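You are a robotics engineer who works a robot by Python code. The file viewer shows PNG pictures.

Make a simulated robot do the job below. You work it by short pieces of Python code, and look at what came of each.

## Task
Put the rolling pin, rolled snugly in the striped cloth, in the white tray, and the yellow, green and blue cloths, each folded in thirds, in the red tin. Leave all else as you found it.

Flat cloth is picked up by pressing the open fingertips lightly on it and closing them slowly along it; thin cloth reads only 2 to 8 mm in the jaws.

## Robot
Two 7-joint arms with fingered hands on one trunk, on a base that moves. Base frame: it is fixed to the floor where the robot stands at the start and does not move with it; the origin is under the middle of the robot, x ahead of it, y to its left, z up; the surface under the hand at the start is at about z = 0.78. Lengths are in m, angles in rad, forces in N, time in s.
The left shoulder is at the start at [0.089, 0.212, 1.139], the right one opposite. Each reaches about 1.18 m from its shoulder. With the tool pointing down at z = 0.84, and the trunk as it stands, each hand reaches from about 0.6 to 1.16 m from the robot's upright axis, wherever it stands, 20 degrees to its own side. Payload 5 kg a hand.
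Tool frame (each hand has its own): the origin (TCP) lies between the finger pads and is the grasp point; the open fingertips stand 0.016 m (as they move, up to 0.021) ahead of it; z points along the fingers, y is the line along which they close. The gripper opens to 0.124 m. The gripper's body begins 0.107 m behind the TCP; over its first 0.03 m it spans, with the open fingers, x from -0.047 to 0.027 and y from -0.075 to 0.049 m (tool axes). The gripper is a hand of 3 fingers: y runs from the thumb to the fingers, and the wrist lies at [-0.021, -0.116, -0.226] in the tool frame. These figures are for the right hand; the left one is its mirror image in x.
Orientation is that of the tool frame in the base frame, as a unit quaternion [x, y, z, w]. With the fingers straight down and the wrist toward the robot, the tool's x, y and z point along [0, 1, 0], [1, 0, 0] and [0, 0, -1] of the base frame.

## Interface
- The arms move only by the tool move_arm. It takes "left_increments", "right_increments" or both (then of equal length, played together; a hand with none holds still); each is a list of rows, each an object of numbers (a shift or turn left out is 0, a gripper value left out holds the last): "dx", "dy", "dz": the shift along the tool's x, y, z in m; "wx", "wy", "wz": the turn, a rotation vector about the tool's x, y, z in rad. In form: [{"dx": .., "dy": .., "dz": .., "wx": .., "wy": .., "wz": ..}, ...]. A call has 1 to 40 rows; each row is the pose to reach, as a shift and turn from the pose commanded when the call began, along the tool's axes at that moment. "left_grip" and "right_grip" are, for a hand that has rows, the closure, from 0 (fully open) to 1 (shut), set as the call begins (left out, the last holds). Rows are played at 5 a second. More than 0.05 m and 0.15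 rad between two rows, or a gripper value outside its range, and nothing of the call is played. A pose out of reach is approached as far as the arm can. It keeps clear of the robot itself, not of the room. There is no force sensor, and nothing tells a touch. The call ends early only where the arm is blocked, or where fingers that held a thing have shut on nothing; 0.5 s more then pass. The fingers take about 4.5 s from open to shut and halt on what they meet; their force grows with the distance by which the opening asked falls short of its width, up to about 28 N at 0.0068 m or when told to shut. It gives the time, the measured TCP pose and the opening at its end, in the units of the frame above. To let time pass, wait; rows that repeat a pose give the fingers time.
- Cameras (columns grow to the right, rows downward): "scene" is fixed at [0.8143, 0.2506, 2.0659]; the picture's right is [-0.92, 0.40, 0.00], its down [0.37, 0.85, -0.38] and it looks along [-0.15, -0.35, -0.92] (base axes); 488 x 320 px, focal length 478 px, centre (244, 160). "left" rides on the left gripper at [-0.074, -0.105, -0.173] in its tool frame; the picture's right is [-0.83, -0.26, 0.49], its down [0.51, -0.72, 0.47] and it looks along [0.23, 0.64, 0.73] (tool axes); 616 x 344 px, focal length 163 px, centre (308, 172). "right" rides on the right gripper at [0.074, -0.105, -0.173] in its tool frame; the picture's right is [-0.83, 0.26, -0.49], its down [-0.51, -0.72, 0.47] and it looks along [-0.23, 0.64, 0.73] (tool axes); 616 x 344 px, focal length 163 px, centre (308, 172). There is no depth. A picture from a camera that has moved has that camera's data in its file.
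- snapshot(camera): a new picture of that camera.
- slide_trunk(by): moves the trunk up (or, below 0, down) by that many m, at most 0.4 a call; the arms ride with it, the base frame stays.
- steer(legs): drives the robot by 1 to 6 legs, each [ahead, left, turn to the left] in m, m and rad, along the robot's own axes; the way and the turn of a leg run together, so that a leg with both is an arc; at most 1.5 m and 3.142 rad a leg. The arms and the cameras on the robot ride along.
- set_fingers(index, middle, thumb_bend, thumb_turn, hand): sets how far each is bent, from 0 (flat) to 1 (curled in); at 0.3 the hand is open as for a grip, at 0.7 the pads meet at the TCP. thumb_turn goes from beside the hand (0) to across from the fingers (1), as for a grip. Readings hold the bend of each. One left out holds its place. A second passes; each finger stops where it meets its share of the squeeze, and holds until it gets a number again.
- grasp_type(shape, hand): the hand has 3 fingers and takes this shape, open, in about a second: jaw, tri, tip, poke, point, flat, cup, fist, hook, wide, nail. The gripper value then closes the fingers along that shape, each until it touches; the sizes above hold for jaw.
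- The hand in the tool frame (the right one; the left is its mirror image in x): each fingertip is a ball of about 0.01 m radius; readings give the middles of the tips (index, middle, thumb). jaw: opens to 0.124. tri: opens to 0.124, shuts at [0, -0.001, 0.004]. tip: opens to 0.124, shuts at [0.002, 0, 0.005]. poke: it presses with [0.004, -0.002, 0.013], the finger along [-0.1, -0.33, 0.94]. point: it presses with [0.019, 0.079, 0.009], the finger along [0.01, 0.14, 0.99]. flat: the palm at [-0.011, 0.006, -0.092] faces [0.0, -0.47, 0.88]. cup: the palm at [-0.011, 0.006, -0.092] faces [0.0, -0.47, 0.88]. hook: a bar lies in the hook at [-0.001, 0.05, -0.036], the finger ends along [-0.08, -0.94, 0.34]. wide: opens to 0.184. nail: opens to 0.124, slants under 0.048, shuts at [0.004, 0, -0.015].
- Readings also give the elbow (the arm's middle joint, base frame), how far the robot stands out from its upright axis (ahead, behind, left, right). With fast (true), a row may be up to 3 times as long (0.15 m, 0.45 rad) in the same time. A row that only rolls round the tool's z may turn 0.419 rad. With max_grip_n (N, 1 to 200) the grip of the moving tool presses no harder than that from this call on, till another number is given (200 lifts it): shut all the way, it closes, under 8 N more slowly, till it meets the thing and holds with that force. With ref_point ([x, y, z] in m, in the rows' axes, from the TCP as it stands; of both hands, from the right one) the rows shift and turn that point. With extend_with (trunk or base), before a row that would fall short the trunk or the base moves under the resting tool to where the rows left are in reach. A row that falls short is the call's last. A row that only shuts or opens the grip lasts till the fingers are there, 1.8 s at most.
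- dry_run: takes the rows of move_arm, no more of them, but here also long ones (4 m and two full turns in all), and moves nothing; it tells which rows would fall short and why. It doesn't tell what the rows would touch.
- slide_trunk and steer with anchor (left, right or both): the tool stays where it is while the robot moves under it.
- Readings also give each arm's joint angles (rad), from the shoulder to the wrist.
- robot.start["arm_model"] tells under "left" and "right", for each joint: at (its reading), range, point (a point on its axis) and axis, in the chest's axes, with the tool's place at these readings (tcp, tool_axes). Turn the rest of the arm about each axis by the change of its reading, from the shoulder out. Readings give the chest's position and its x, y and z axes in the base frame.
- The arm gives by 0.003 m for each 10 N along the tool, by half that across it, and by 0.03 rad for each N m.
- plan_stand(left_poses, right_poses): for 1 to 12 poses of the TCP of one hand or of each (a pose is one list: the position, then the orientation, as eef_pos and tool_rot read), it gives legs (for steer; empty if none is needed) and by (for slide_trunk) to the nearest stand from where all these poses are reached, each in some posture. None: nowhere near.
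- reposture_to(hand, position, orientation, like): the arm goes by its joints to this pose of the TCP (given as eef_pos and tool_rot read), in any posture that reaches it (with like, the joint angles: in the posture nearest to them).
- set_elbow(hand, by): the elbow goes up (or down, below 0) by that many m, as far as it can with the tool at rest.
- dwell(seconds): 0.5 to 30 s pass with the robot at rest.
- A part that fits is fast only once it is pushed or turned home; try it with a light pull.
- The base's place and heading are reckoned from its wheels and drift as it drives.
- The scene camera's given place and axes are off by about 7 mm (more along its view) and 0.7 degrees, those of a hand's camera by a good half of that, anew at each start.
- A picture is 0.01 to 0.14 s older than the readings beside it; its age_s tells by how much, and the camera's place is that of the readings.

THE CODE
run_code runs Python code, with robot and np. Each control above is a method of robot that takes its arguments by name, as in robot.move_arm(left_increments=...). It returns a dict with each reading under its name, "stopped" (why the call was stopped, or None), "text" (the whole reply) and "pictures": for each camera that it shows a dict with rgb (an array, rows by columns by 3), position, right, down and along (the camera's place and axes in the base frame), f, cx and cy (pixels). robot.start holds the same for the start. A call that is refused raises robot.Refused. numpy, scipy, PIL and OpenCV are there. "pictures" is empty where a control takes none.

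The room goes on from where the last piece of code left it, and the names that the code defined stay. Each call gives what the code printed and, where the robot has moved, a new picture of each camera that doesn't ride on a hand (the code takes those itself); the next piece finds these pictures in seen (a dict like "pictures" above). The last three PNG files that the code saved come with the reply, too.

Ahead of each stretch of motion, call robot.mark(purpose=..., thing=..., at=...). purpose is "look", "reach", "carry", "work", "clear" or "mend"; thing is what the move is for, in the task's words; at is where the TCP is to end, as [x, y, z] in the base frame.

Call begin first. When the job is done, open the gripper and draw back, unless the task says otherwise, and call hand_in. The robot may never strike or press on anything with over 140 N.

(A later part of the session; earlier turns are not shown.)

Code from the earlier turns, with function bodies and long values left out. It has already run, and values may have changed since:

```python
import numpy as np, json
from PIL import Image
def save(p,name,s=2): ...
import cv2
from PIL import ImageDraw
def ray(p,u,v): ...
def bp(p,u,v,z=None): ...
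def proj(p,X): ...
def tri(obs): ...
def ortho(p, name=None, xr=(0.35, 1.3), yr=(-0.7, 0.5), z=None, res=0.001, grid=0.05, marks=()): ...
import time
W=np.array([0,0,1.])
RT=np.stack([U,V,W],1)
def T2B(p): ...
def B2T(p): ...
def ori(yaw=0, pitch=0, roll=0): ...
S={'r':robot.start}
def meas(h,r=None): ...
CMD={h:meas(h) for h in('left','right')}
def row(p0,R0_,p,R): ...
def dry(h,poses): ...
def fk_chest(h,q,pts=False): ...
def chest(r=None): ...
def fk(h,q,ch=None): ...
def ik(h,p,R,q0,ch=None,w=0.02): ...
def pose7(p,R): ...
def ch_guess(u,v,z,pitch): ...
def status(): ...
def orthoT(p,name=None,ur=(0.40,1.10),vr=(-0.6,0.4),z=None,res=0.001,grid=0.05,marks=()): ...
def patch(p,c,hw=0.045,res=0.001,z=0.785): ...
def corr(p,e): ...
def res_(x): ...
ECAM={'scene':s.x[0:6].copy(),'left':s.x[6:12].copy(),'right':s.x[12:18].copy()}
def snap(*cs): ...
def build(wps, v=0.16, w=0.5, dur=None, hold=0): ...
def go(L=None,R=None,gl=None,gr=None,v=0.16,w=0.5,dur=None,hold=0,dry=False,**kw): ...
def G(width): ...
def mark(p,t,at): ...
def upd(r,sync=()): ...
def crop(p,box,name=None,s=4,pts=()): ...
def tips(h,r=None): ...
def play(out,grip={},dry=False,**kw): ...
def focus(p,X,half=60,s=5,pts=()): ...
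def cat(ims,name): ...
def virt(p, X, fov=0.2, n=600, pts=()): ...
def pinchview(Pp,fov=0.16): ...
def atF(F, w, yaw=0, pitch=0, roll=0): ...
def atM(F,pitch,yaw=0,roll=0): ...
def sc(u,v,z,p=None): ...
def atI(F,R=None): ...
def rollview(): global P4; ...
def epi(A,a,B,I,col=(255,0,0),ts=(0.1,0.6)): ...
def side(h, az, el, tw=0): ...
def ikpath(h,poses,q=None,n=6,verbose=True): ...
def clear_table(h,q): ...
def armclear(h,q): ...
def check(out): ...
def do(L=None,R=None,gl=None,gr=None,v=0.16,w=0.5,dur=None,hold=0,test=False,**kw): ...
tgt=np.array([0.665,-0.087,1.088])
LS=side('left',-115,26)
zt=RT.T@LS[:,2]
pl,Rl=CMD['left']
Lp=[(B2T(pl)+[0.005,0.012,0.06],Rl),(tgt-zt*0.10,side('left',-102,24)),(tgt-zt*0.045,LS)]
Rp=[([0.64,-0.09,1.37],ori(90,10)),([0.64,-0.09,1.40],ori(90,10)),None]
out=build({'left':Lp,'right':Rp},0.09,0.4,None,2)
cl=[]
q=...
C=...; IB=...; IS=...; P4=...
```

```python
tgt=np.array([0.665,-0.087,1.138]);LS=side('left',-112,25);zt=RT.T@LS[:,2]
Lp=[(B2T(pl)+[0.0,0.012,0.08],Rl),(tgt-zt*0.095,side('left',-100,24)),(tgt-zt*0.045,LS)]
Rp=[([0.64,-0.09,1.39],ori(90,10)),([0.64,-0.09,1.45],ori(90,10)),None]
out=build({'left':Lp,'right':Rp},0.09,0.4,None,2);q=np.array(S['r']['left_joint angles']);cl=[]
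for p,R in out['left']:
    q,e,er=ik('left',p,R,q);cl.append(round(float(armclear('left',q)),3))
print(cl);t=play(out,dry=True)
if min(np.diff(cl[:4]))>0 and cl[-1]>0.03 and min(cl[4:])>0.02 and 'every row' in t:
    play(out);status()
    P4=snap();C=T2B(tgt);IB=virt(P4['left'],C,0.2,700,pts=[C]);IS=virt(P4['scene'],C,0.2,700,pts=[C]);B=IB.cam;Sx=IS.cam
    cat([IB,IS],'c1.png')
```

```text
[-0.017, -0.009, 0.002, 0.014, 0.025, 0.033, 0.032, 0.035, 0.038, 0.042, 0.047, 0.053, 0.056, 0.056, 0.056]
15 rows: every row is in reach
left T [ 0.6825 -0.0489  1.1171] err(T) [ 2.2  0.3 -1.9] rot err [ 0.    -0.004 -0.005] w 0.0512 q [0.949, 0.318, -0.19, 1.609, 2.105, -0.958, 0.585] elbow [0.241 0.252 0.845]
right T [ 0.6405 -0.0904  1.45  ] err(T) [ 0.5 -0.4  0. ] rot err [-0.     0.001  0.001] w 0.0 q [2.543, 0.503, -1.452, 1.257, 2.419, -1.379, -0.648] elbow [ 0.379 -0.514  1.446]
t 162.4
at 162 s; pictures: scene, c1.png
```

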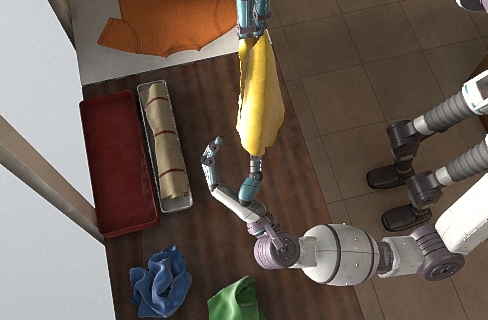

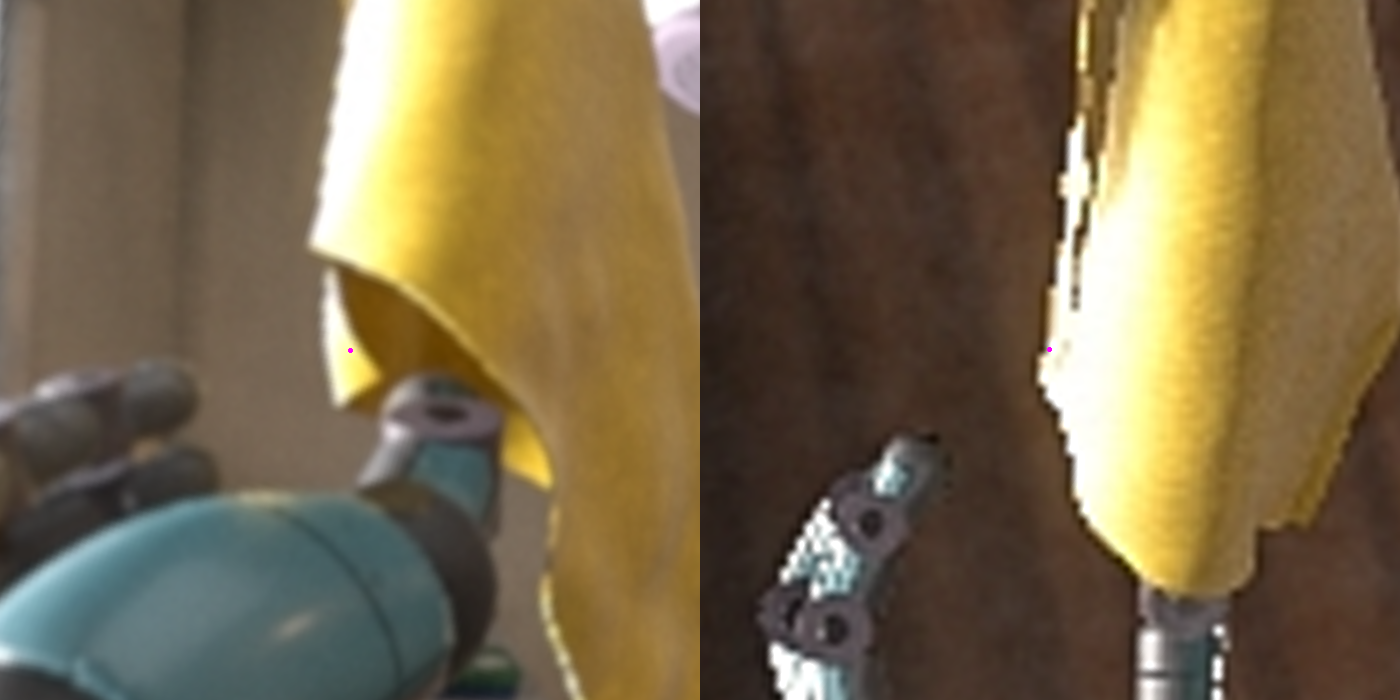

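```python
X,e=tri([(B,335,408),(Sx,340,385)]);print(np.round(B2T(X),4),e)
mark('reach','yellow cloth',tgt)
tgt=np.array([0.663,-0.090,1.137])
do(L=[(tgt,LS)],v=0.06,hold=1);status()
P4=snap();C=T2B(tgt);IB=virt(P4['left'],C,0.14,700,pts=[C]);IS=virt(P4['scene'],C,0.14,700,pts=[C]);B=IB.cam;Sx=IS.cam
cat([IB,IS],'c1.png')
```

```text
[ 0.6688 -0.0847  1.1214] [0.00033048488188515244, 0.0003304848818852435]
5 rows: every row is in reach
  left clearance 0.058 ik err 0.000 q_end [ 0.94  0.3  -0.24  1.7   2.05 -0.88  0.64]
left T [ 0.6655 -0.0905  1.1344] err(T) [ 2.5 -0.5 -2.6] rot err [-0.001 -0.003 -0.006] w 0.0512 q [0.946, 0.298, -0.237, 1.688, 2.044, -0.88, 0.642] elbow [0.24  0.241 0.84 ]
right T [ 0.6408 -0.0904  1.4497] err(T) [ 0.8 -0.4 -0.3] rot err [-0.     0.003 -0.001] w 0.0 q [2.543, 0.503, -1.452, 1.257, 2.419, -1.379, -0.648] elbow [ 0.379 -0.514  1.446]
t 163.9
at 164 s; pictures: scene, c1.png
```

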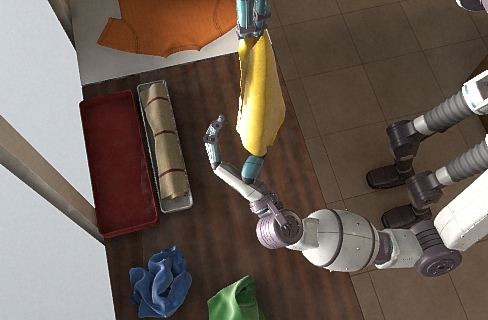

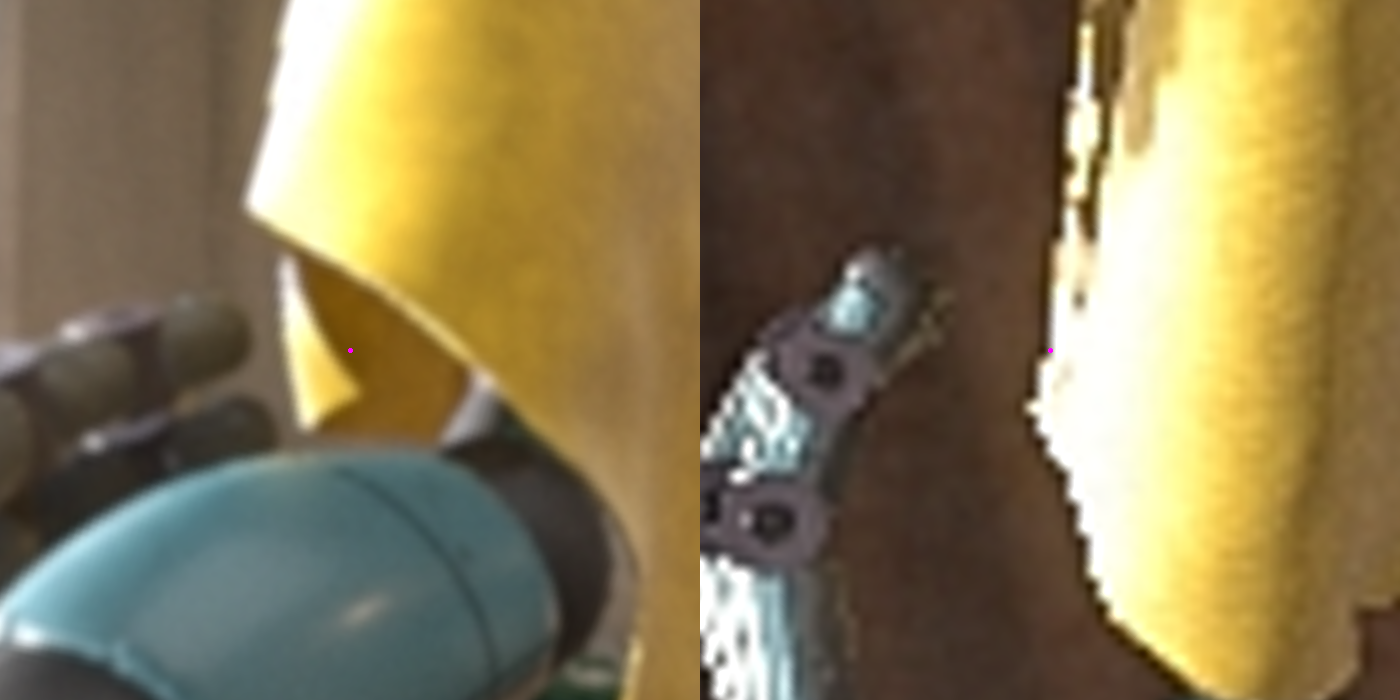

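```python
tgt=np.array([0.660,-0.097,1.140])
go(L=[(tgt,LS)],gl=1,dur=[0.4],hold=8,max_grip_n=25);status();print(S['r']['left_fingertips'])
P4=snap();C=T2B(tgt);IB=virt(P4['left'],C,0.14,700,pts=[C]);IS=virt(P4['scene'],C,0.14,700,pts=[C]);B=IB.cam;Sx=IS.cam
cat([IB,IS],'c1.png')
```

```text
left T [ 0.6629 -0.0969  1.1384] err(T) [ 2.9  0.1 -1.6] rot err [-0.003 -0.003 -0.003] w 0.0 q [0.946, 0.295, -0.244, 1.7, 2.033, -0.866, 0.654] elbow [0.24  0.239 0.84 ]
right T [ 0.6408 -0.0906  1.4498] err(T) [ 0.8 -0.6 -0.2] rot err [-0.     0.001  0.001] w 0.0 q [2.543, 0.503, -1.452, 1.257, 2.419, -1.379, -0.648] elbow [ 0.379 -0.516  1.446]
t 166.7
[[-0.0078, 0.0048, 0.0058], [0.0149, 0.0035, 0.0051], [-0.0002, -0.0124, 0.0042]]
at 167 s; pictures: scene, c1.png
```

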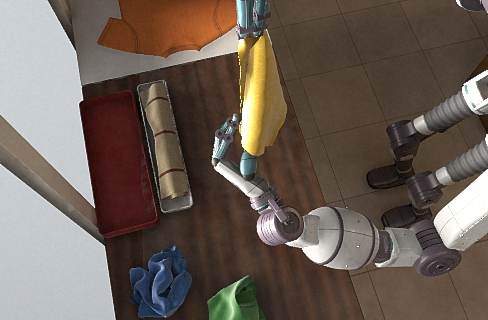

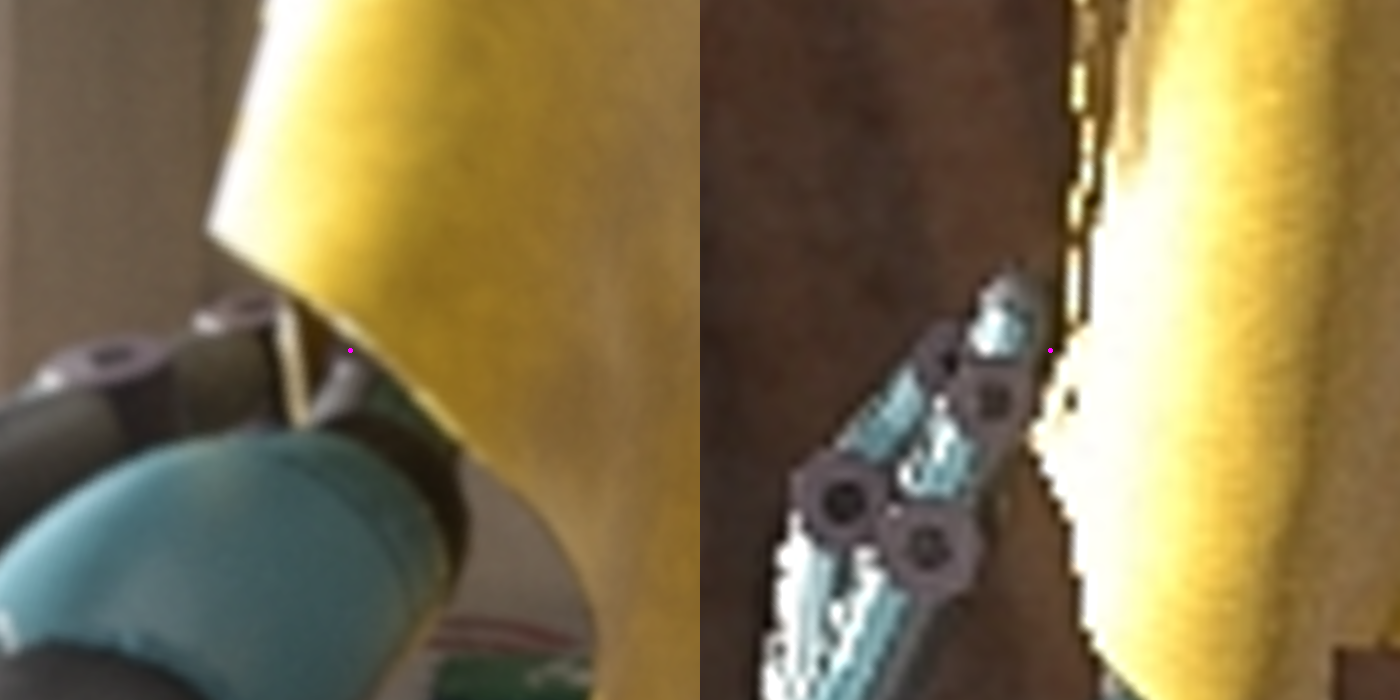

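```python
mark('work','yellow cloth',[0.60,-0.25,1.16])
RR=ori(120,25,-12);print(np.round(RT.T@RR,2))
Lp=[([0.675,-0.03,1.15],side('left',-100,-15)),([0.64,0.03,1.16],side('left',-92,-50)),([0.60,0.052,1.16],ori(0,12,-15))]
print(np.round(RT.T@ori(0,12,-15),2),np.round(RT.T@side('left',-92,-50),2))
Rp=[([0.63,-0.17,1.39],ori(100,14,-4)),([0.615,-0.225,1.27],ori(112,20,-8)),([0.60,-0.248,1.16],RR)]
out=build({'left':Lp,'right':Rp},0.14,0.5)
print(np.round([np.linalg.norm(a[0]-b[0]) for a,b in zip(out['left'],out['right'])],3))
do(L=Lp,R=Rp,v=0.14,test=True)
```

```text
[[-0.89 -0.45 -0.03]
 [-0.41  0.78  0.46]
 [-0.19  0.42 -0.89]]
[[ 0.05  0.98  0.2 ]
 [ 0.97 -0.   -0.26]
 [-0.25  0.21 -0.94]] [[ 0.03  1.   -0.02]
 [ 0.77 -0.03 -0.64]
 [-0.64  0.   -0.77]]
[0.305 0.3   0.294 0.289 0.286 0.284 0.282 0.281 0.278 0.276 0.275 0.275
 0.277 0.279 0.281 0.285 0.29  0.296 0.3  ]
19 rows: every row is in reach
  left clearance 0.076 ik err 0.000 q_end [ 1.53  0.9  -0.66  2.27  0.93 -1.54  1.1 ]
  right clearance 0.396 ik err 0.000 q_end [ 2.01  0.92 -1.34  1.59  2.58 -1.38 -1.45]
at 167 s; pictures: scene
```

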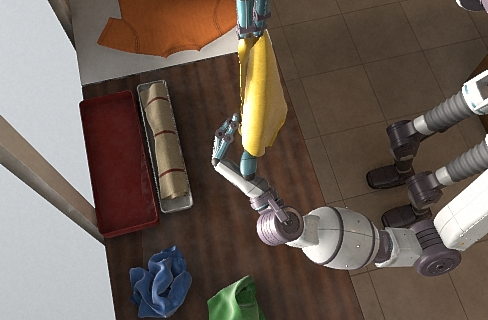

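```python
Lp[-1]=([0.60,0.052,1.16],ori(0,12,-20))
do(L=Lp,R=Rp,v=0.14,hold=2);status();time.sleep(1.5)
P4=snap();C=T2B([0.60,-0.10,1.01]);IA=virt(P4['right'],C,0.5,700);IB=virt(P4['left'],C,0.5,700);cat([IA,IB],'c1.png')
cat([virt(P4['scene'],C+0.05*W,0.45,700)],'c2.png');pv=[virt(P4['left'],meas('right')[0],0.16,500),virt(P4['right'],meas('right')[0],0.16,500),virt(P4['left'],meas('left')[0],0.16,500)];cat(pv,'c3.png')
```

```text
20 rows: every row is in reach
  left clearance 0.076 ik err 0.000 q_end [ 1.47  0.93 -0.61  2.27  0.97 -1.46  1.11]
  right clearance 0.396 ik err 0.000 q_end [ 2.01  0.92 -1.34  1.59  2.58 -1.38 -1.45]
left T [0.6024 0.052  1.1588] err(T) [ 2.4  0.  -1.2] rot err [ 0.002 -0.006 -0.   ] w 0.0 q [1.503, 0.953, -0.654, 2.262, 0.981, -1.424, 1.133] elbow [0.271 0.486 1.106]
right T [ 0.5992 -0.2479  1.1593] err(T) [-0.8  0.1 -0.7] rot err [-0.005  0.007 -0.002] w 0.0 q [2.012, 0.915, -1.349, 1.592, 2.59, -1.381, -1.457] elbow [ 0.314 -0.673  1.23 ]
t 172.4
at 174 s; pictures: scene, c1.png, c2.png, c3.png
```

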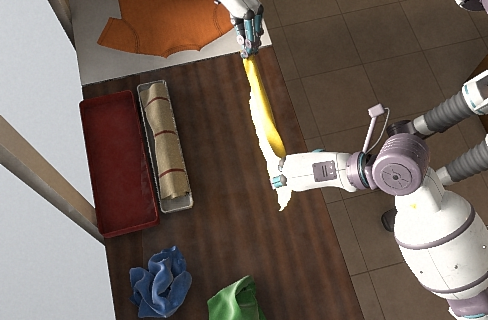

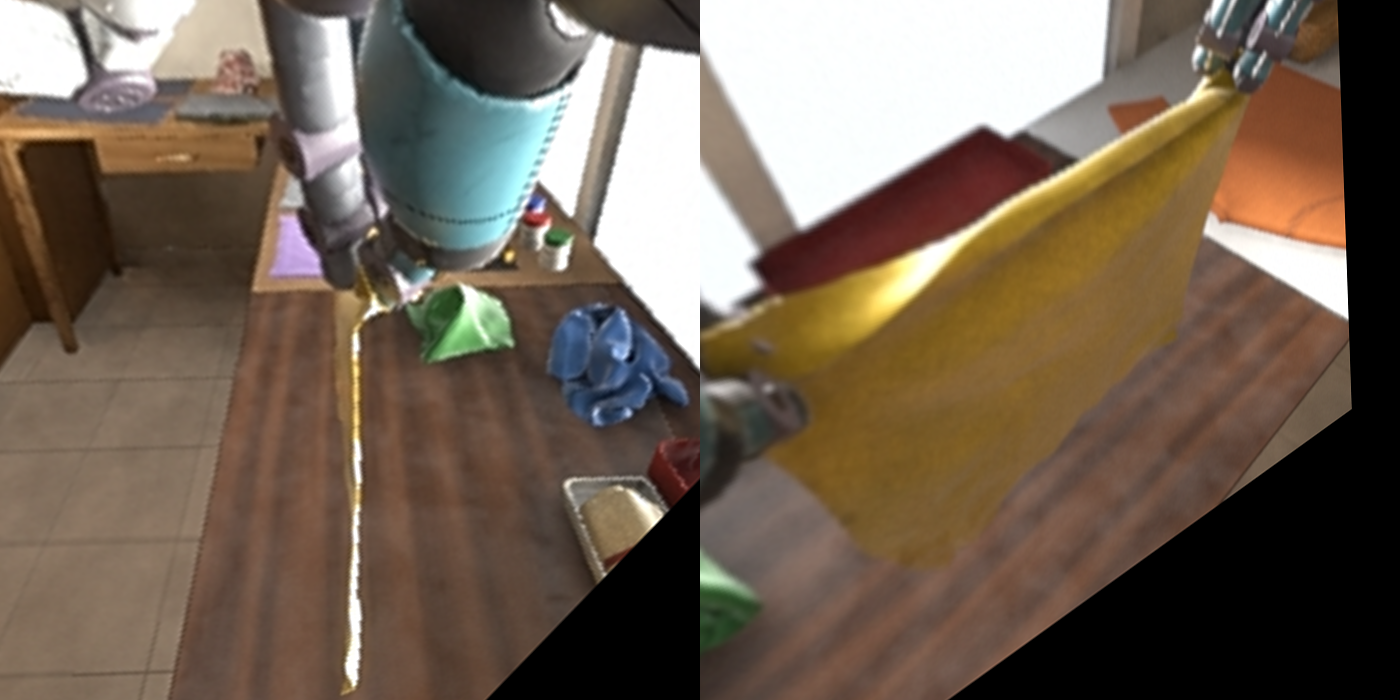

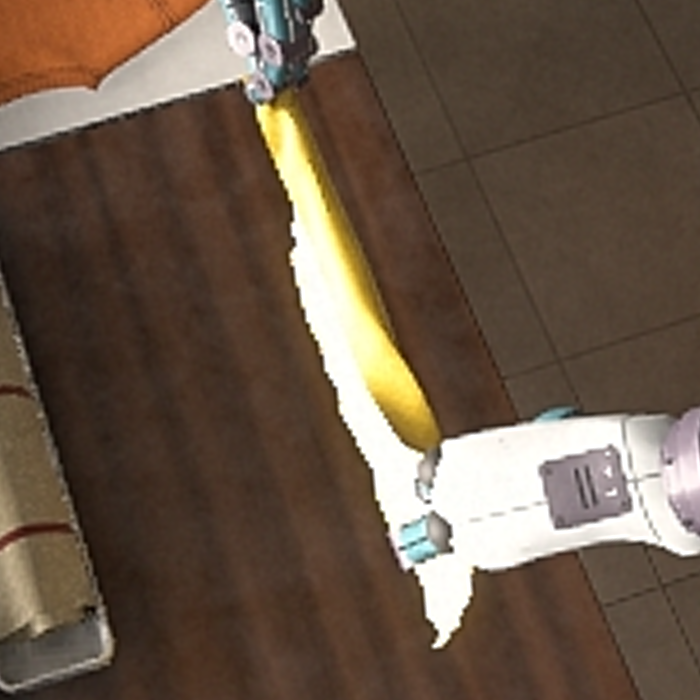

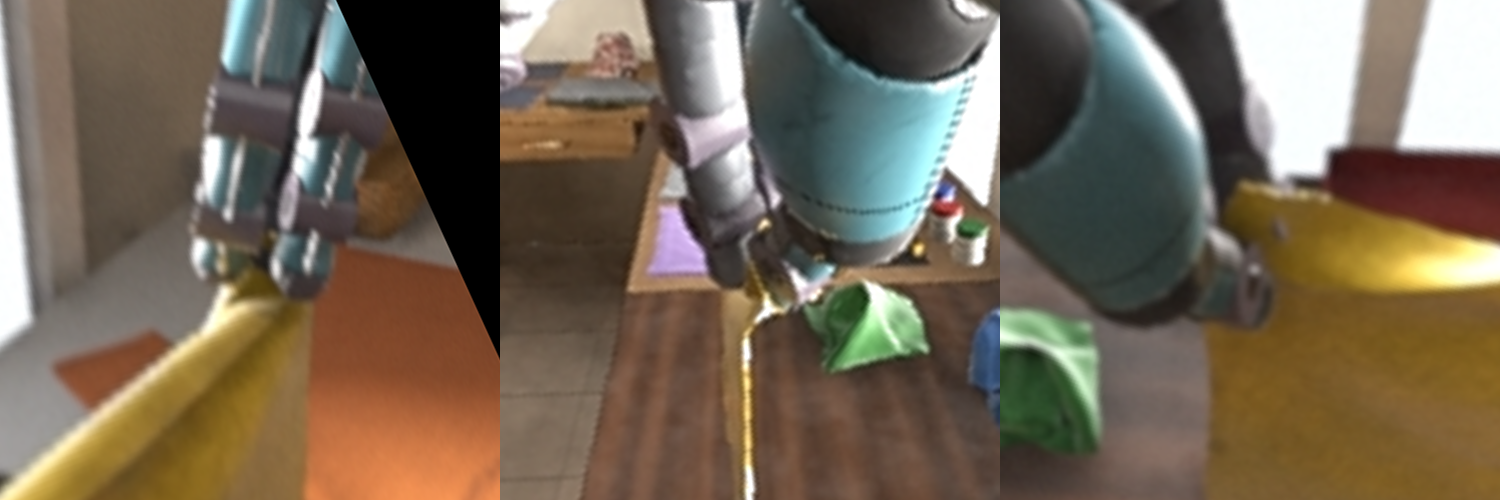

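```python
status()
def orthoV(p,u,name=None,vr=(-0.32,0.12),zr=(0.78,1.22),res=0.0007,grid=0.05):
    zs=zr[1]-(np.arange(int(round((zr[1]-zr[0])/res)))+0.5)*res; vs=vr[1]-(np.arange(int(round((vr[1]-vr[0])/res)))+0.5)*res
    Vv,Zz=np.meshgrid(vs,zs);X=np.stack([np.full_like(Vv,u),Vv,Zz],-1)@RT.T
    uv,w=proj(p,X); uv[w<=0.01]=-100
    I=Image.fromarray(cv2.remap(p['rgb'],(uv[...,0]-0.5).astype(np.float32),(uv[...,1]-0.5).astype(np.float32),cv2.INTER_CUBIC));D=ImageDraw.Draw(I,'RGBA')
    for x in np.arange(np.ceil(zr[0]/grid-1e-6)*grid,zr[1],grid):
        r=(zr[1]-x)/res; D.line([(0,r),(I.width,r)],fill=(0,255,255,60)); D.text((2,r-11),'%.2f'%x,fill=(255,0,255,255))
    for y in np.arange(np.ceil(vr[0]/grid-1e-6)*grid,vr[1],grid):
        c=(vr[1]-y)/res; D.line([(c,0),(c,I.height)],fill=(0,255,255,60)); D.text((c+2,2),'%.2f'%y,fill=(255,0,255,255))
    if name: I.save(name)
    return I
P4=snap();C=T2B([0.60,-0.10,1.0]);IA=virt(P4['right'],C,0.56,700);IB=virt(P4['left'],C,0.5,700);A,B=IA.cam,IB.cam
cat([IA,IB],'c1.png');orthoV(P4['left'],0.60,'c2.png')
```

```text
left T [0.6024 0.052  1.1588] err(T) [ 2.4  0.  -1.2] rot err [ 0.002 -0.006 -0.   ] w 0.0 q [1.503, 0.953, -0.654, 2.262, 0.981, -1.424, 1.133] elbow [0.271 0.486 1.106]
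right T [ 0.5992 -0.2479  1.1593] err(T) [-0.8  0.1 -0.7] rot err [-0.005  0.007 -0.002] w 0.0 q [2.012, 0.915, -1.349, 1.592, 2.59, -1.381, -1.457] elbow [ 0.314 -0.673  1.23 ]
t 172.4
at 174 s; pictures: c1.png, c2.png
```

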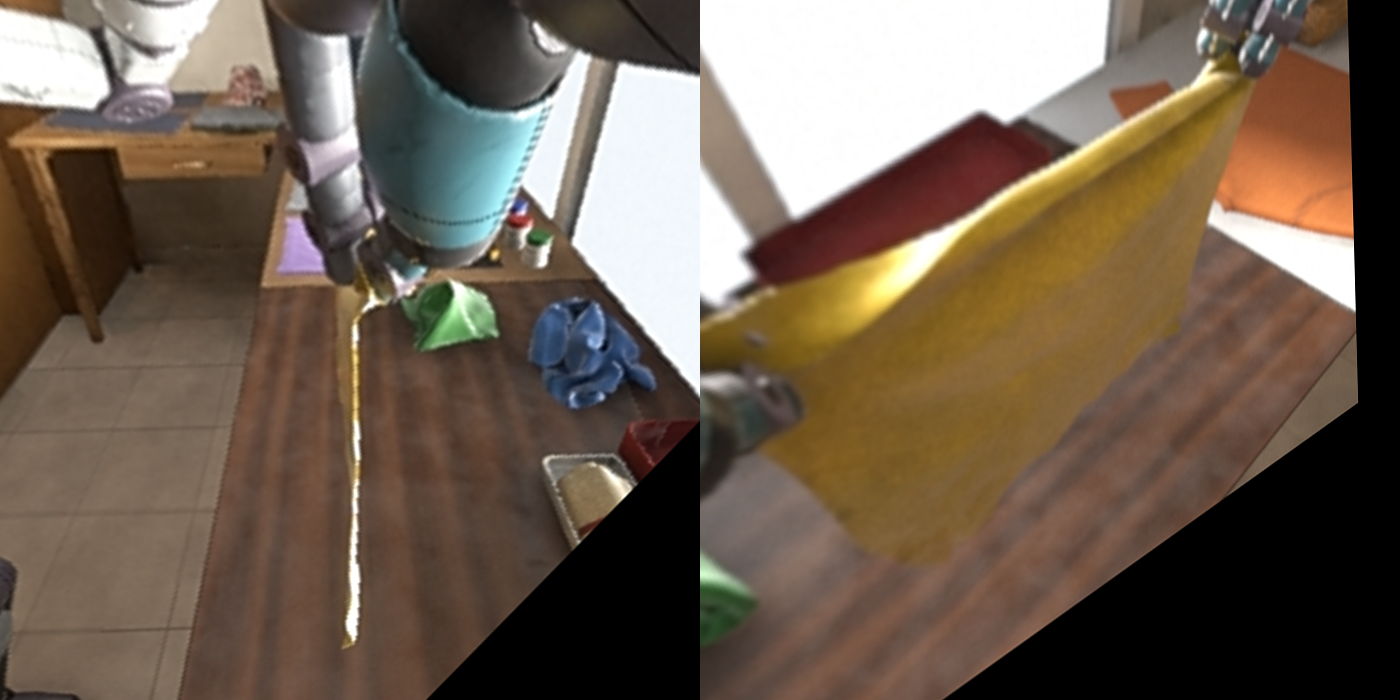

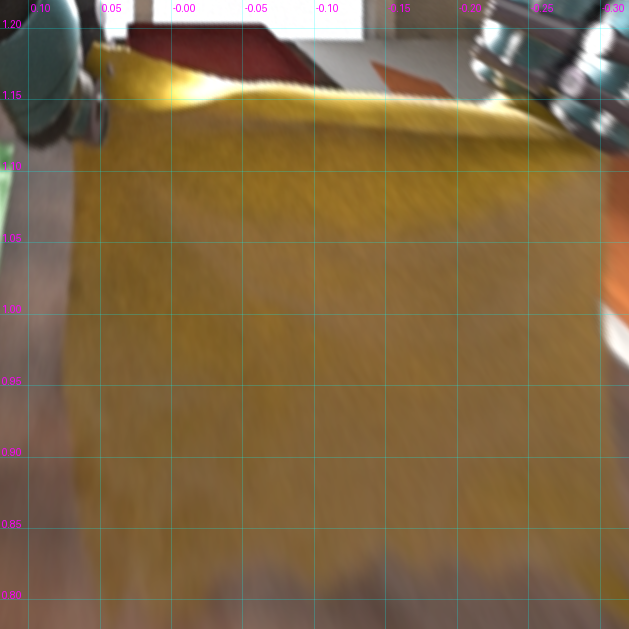

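```python
X,e=tri([(A,345,647),(B,478,335)]);print(np.round(B2T(X),4),e)
IS=virt(P4['scene'],T2B([0.6,0.05,0.85]),0.3,600);cat([IS,virt(P4['left'],T2B([0.6,0.05,0.85]),0.2,600)],'c1.png')
def LR(u,z,pl,vL=0.055,vR=-0.251,RRr=None,dzl=-0.002,rl=-20):
    return ([u,vL,z+dzl],ori(0,pl,rl)),([u,vR,z],RR if RRr is None else RRr)
for (u,z,pl) in[(0.42,1.13,10),(0.45,1.10,10),(0.48,1.10,10),(0.5,1.05,5),(0.75,0.82,-5)]:
    a,b=LR(u,z,pl);print(u,z);do(L=[a],R=[b],test=True)
```

```text
[ 0.5839 -0.2675  0.8615] [0.007916491434282528, 0.007916491434282387]
0.42 1.13
6 rows: left hand would fall short: row 4, 5, 6 (row 4: joint 4 at its end (1 is at the shoulder); short by 0.025 m and 0.0 rad; the last pose is in reach with the trunk moved by -0.2 m; with extend_with the robot looks for a place from which the rows are in reach)
left fingertips at the last pose, as now bent (base frame): [[0.428, -0.02, 1.126], [0.429, 0.005, 1.119], [0.417, -0.009, 1.122]]
right fingertips at the last pose, as now bent (base frame): [[0.366, -0.306, 1.126], [0.391, -0.304, 1.129], [0.381, -0.314, 1.124]]
  left clearance 0.306 ik err 0.036 q_end [ 1.6   1.2  -0.73  2.46  1.37 -1.39  1.22]
  right clearance 0.400 ik err 0.000 q_end [ 1.96  1.22 -1.35  2.11  2.59 -1.16 -1.39]
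0.45 1.1
6 rows: left hand would fall short: row 4, 5, 6 (row 4: joint 4 at its end (1 is at the shoulder); short by 0.008 m and 0.0 rad; the last pose is in reach with the trunk moved by -0.2 m; with extend_with the robot looks for a place from which the rows are in reach)
left fingertips at the last pose, as now bent (base frame): [[0.457, -0.024, 1.096], [0.458, 0.0, 1.088], [0.446, -0.014, 1.091]]
right fingertips at the last pose, as now bent (base frame): [[0.396, -0.31, 1.096], [0.42, -0.308, 1.099], [0.411, -0.319, 1.094]]
  left clearance 0.304 ik err 0.028 q_end [ 1.48  1.19 -0.73  2.46  1.21 -1.33  1.22]
  right clearance 0.375 ik err 0.000 q_end [ 1.92  1.18 -1.37  2.04  2.57 -1.17 -1.45]
0.48 1.1
5 rows: left hand would fall short: row 5 (row 5: joint 4 at its end (1 is at the shoulder); short by 0.019 m and 0.0 rad; the last pose is in reach with the trunk moved by 0.1 m; with extend_with the robot looks for a place from which the rows are in reach)
left fingertips at the last pose, as now bent (base frame): [[0.487, -0.029, 1.096], [0.488, -0.004, 1.088], [0.476, -0.018, 1.091]]
right fingertips at the last pose, as now bent (base frame): [[0.426, -0.314, 1.096], [0.45, -0.312, 1.099], [0.44, -0.323, 1.094]]
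  left clearance 0.304 ik err 0.017 q_end [ 1.43  1.15 -0.7   2.46  1.1  -1.34  1.24]
  right clearance 0.374 ik err 0.000 q_end [ 1.92  1.13 -1.37  1.96  2.57 -1.2  -1.46]
0.5 1.05
5 rows: every row is in reach
  left clearance 0.302 ik err 0.003 q_end [ 1.29  1.12 -0.69  2.46  0.96 -1.34  1.27]
  right clearance 0.335 ik err 0.000 q_end [ 1.86  1.1  -1.4   1.9   2.54 -1.19 -1.54]
0.75 0.82
12 rows: every row is in reach
  left clearance 0.144 ik err 0.000 q_end [ 1.28  0.72 -0.88  1.63  0.89 -1.08  0.84]
  right clearance 0.107 ik err 0.000 q_end [ 1.7   0.51 -1.44  0.78  2.48 -1.52 -2.03]
at 174 s; pictures: scene, c1.png
```

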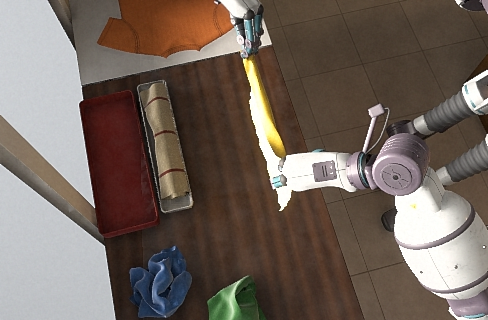

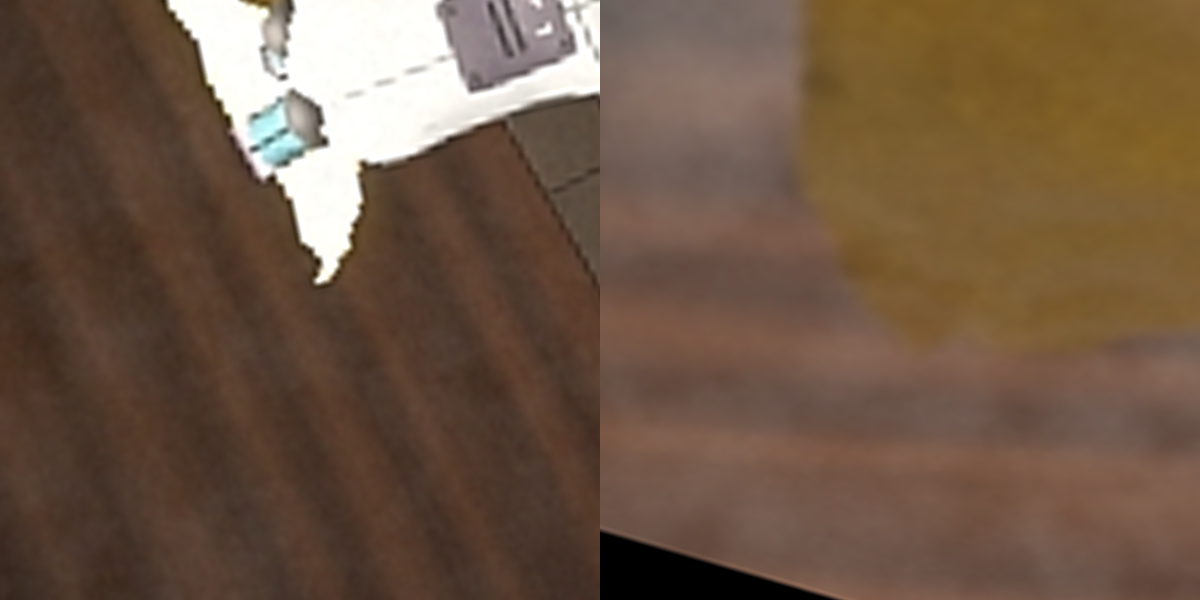

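```python
for yw in(-35,-55):
    do(L=[([0.43,0.055,1.10],ori(yw,12,-10)),([0.44,0.055,1.02],ori(yw,12,-10))],test=True)
for pt in(45,60):
    print(pt,dry('left',[(T2B([0.55,0.03,0.9]),ori(0,10)),(T2B([0.44,0.03,0.79]),ori(0,pt)),(T2B([0.335,0.03,0.79]),ori(0,pt)),(T2B([0.43,0.03,0.88]),ori(0,pt-10))]).split('\n')[0])
    print(pt,dry('right',[(T2B([0.55,-0.23,0.9]),ori(50,10)),(T2B([0.44,-0.23,0.79]),ori(0,pt)),(T2B([0.335,-0.23,0.79]),ori(0,pt)),(T2B([0.43,-0.23,0.88]),ori(0,pt-10))]).split('\n')[0])
```

```text
9 rows: left hand would fall short: row 7 (row 7: joint 4 at its end (1 is at the shoulder); short by 0.023 m and 0.0 rad; another posture of the arm reaches the last pose; with extend_with the robot looks for a place from which the rows are in reach)
left fingertips at the last pose, as now bent (base frame): [[0.441, -0.022, 1.016], [0.456, -0.001, 1.013], [0.438, -0.006, 1.013]]
  left clearance 0.308 ik err 0.011 q_end [ 1.2   1.31 -0.72  2.46  1.27 -0.9   0.53]
12 rows: every row is in reach
  left clearance 0.306 ik err 0.000 q_end [ 1.06  1.23 -0.53  2.37  1.58 -0.97  0.03]
45 left hand would fall short: row 4 (row 4: joint 4 at its end (1 is at the shoulder); short by 0.088 m and 0.105 rad; the last pose is in reach with the trunk moved by 0.05 m; with extend_with the robot looks for a place from which the rows are in reach)
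45 right hand would fall short: row 4 (row 4: joint 4 at its end (1 is at the shoulder); short by 0.088 m and 0.122 rad; the last pose is in reach with the trunk moved by 0.05 m; with extend_with the robot looks for a place from which the rows are in reach)
60 every row is in reach
60 every row is in reach
at 174 s; pictures: scene
```

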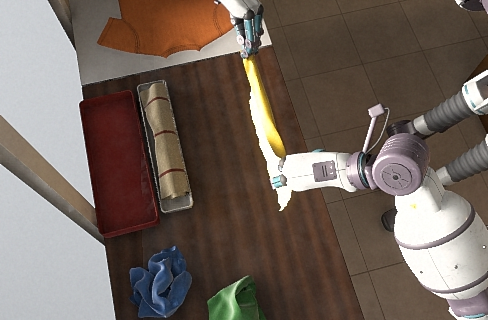

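```python
mark('work','yellow cloth',[0.66,-0.252,0.865])
vL,vR=0.055,-0.252
wp=[(0.50,1.15,-32,12,-15),(0.428,1.115,-58,12,-10),(0.432,1.03,-58,12,-10),(0.50,0.985,-38,10,-12),(0.59,0.915,-15,3,-15),(0.655,0.862,0,-5,-15)]
Lp=[([u,vL,z-0.002],ori(y_,p_,r_)) for u,z,y_,p_,r_ in wp];Rp=[([u,vR,z],RR) for u,z,*_ in wp]
do(L=Lp,R=Rp,v=[0.11,0.09,0.08,0.08,0.08,0.08],w=0.45,hold=1);status()
def layview(z=0.786,ur=(0.38,0.80),vr=(-0.36,0.16)):
    global P4
    P4=snap()
    orthoT(P4['scene'],'o1.png',ur=ur,vr=vr,z=z,res=0.0005,grid=0.05)
    orthoT(P4['left'],'o2.png',ur=ur,vr=vr,z=z,res=0.0005,grid=0.05)
    orthoT(P4['right'],'o3.png',ur=ur,vr=vr,z=z,res=0.0005,grid=0.05)
layview()
```

```text
35 rows: every row is in reach
  left clearance 0.160 ik err 0.000 q_end [ 1.13  0.76 -0.7   1.95  0.76 -1.33  0.9 ]
  right clearance 0.149 ik err 0.000 q_end [ 1.7   0.77 -1.47  1.3   2.5  -1.31 -1.88]
left T [0.6563 0.054  0.858 ] err(T) [ 1.3 -1.  -2. ] rot err [0.003 0.    0.004] w 0.0 q [1.152, 0.78, -0.742, 1.937, 0.78, -1.309, 0.918] elbow [0.247 0.427 0.973]
right T [ 0.6539 -0.251   0.8612] err(T) [-1.1  1.  -0.8] rot err [-0.006  0.004 -0.   ] w 0.0 q [1.688, 0.768, -1.45, 1.293, 2.491, -1.323, -1.878] elbow [ 0.342 -0.623  1.109]
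t 181.4
at 182 s; pictures: scene, o1.png, o2.png, o3.png
```

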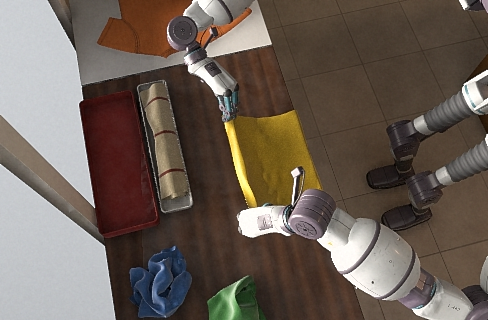

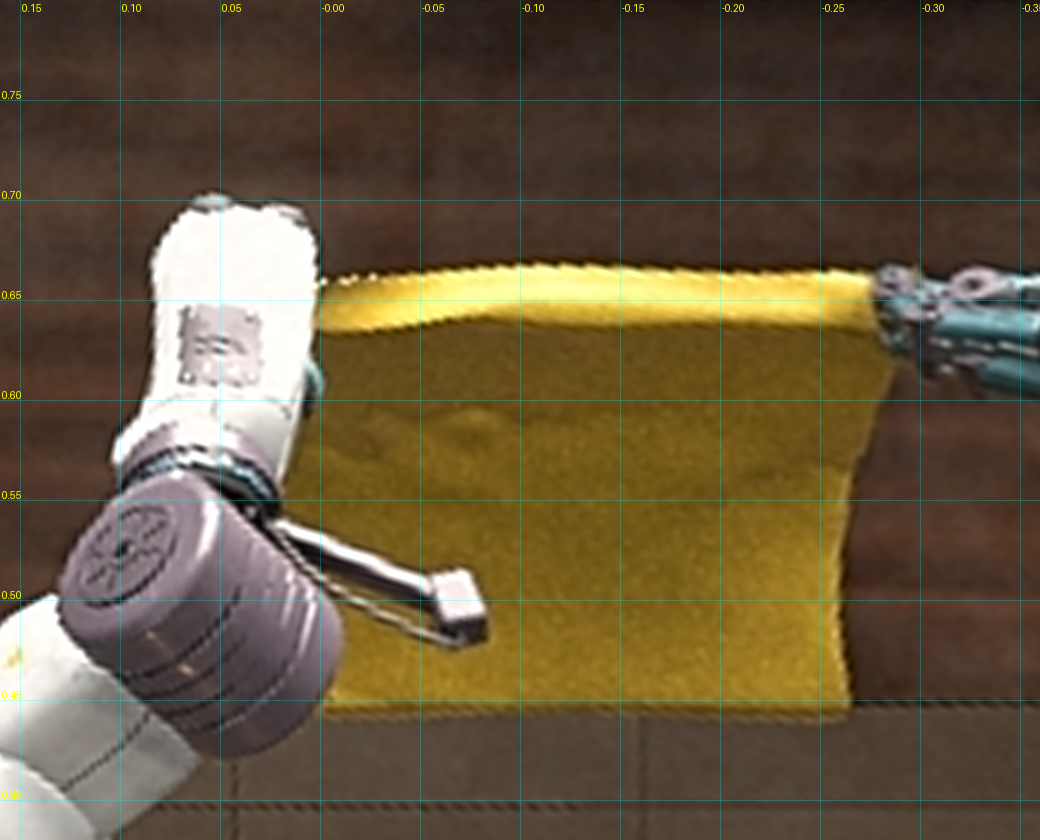

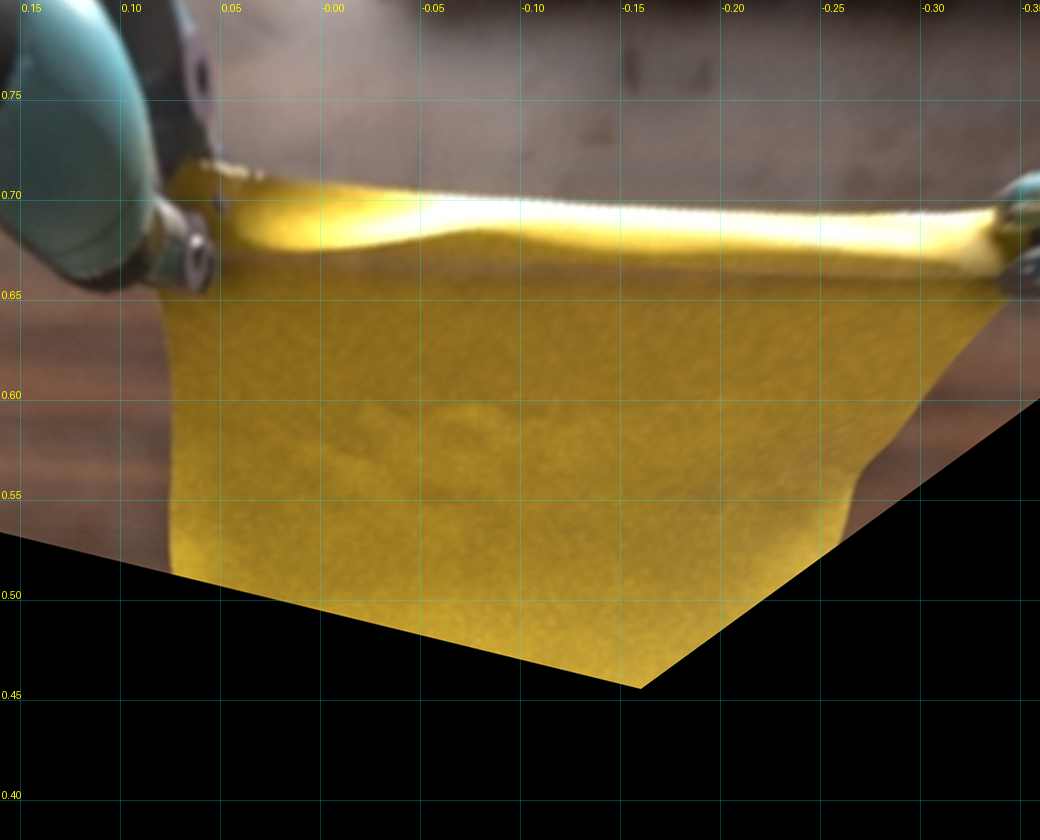

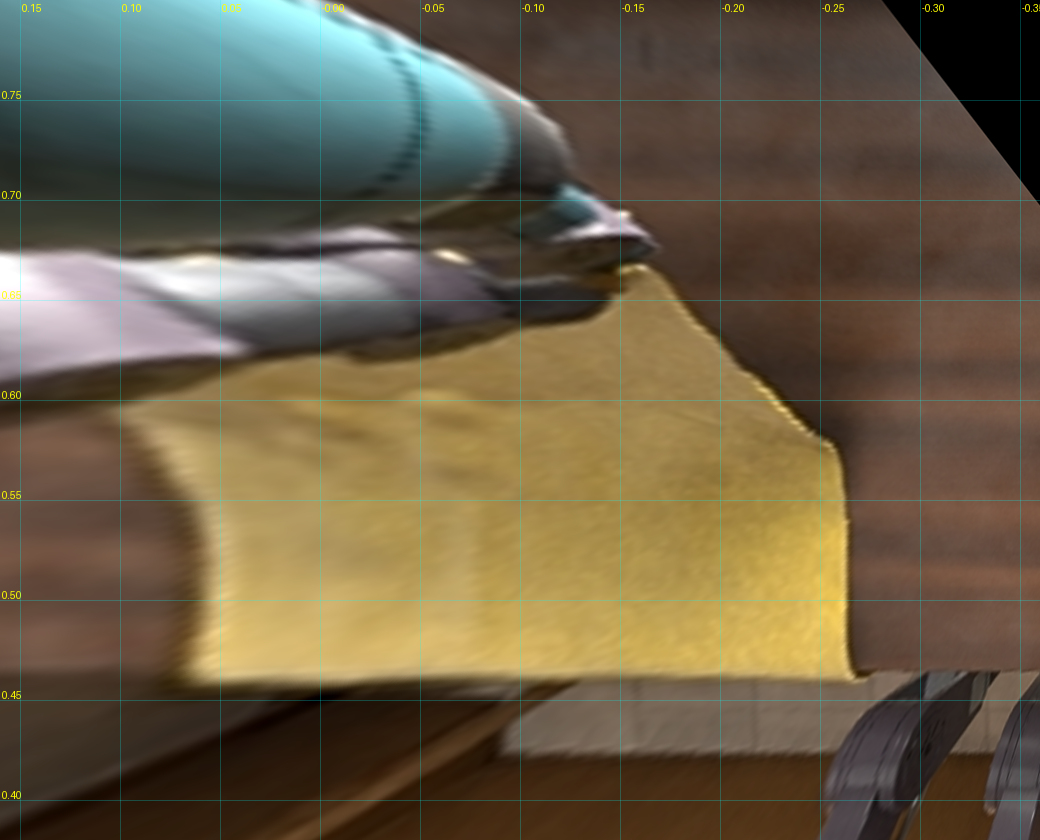

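```python
SNAPS=[]
def snap(*cs):
    o={}
    for c in (cs or ('scene','left','right')):
        raw=robot.snapshot(camera=c)['pictures'][c];o[c]=corr(raw,ECAM[c]);o[c]['raw']=raw
    SNAPS.append((S['r']['clock'],o));return o
do(L=[([0.70,vL,0.838],ori(0,-8,-15))],R=[([0.70,vR,0.84],RR)],v=0.06,hold=1);status();layview()
```

```text
6 rows: every row is in reach
  left clearance 0.153 ik err 0.000 q_end [ 1.21  0.71 -0.76  1.77  0.81 -1.3   0.84]
  right clearance 0.127 ik err 0.000 q_end [ 1.69  0.66 -1.45  1.08  2.49 -1.4  -1.95]
left T [0.701  0.0539 0.8358] err(T) [ 1.  -1.1 -2.2] rot err [ 0.006 -0.     0.   ] w 0.0 q [1.216, 0.712, -0.775, 1.768, 0.82, -1.295, 0.845] elbow [0.277 0.403 0.972]
right T [ 0.699  -0.2517  0.8387] err(T) [-1.   0.3 -1.3] rot err [-0.006  0.004  0.002] w 0.0 q [1.689, 0.658, -1.45, 1.08, 2.492, -1.401, -1.946] elbow [ 0.372 -0.581  1.098]
t 184.4
at 185 s; pictures: scene, o1.png, o2.png, o3.png
```

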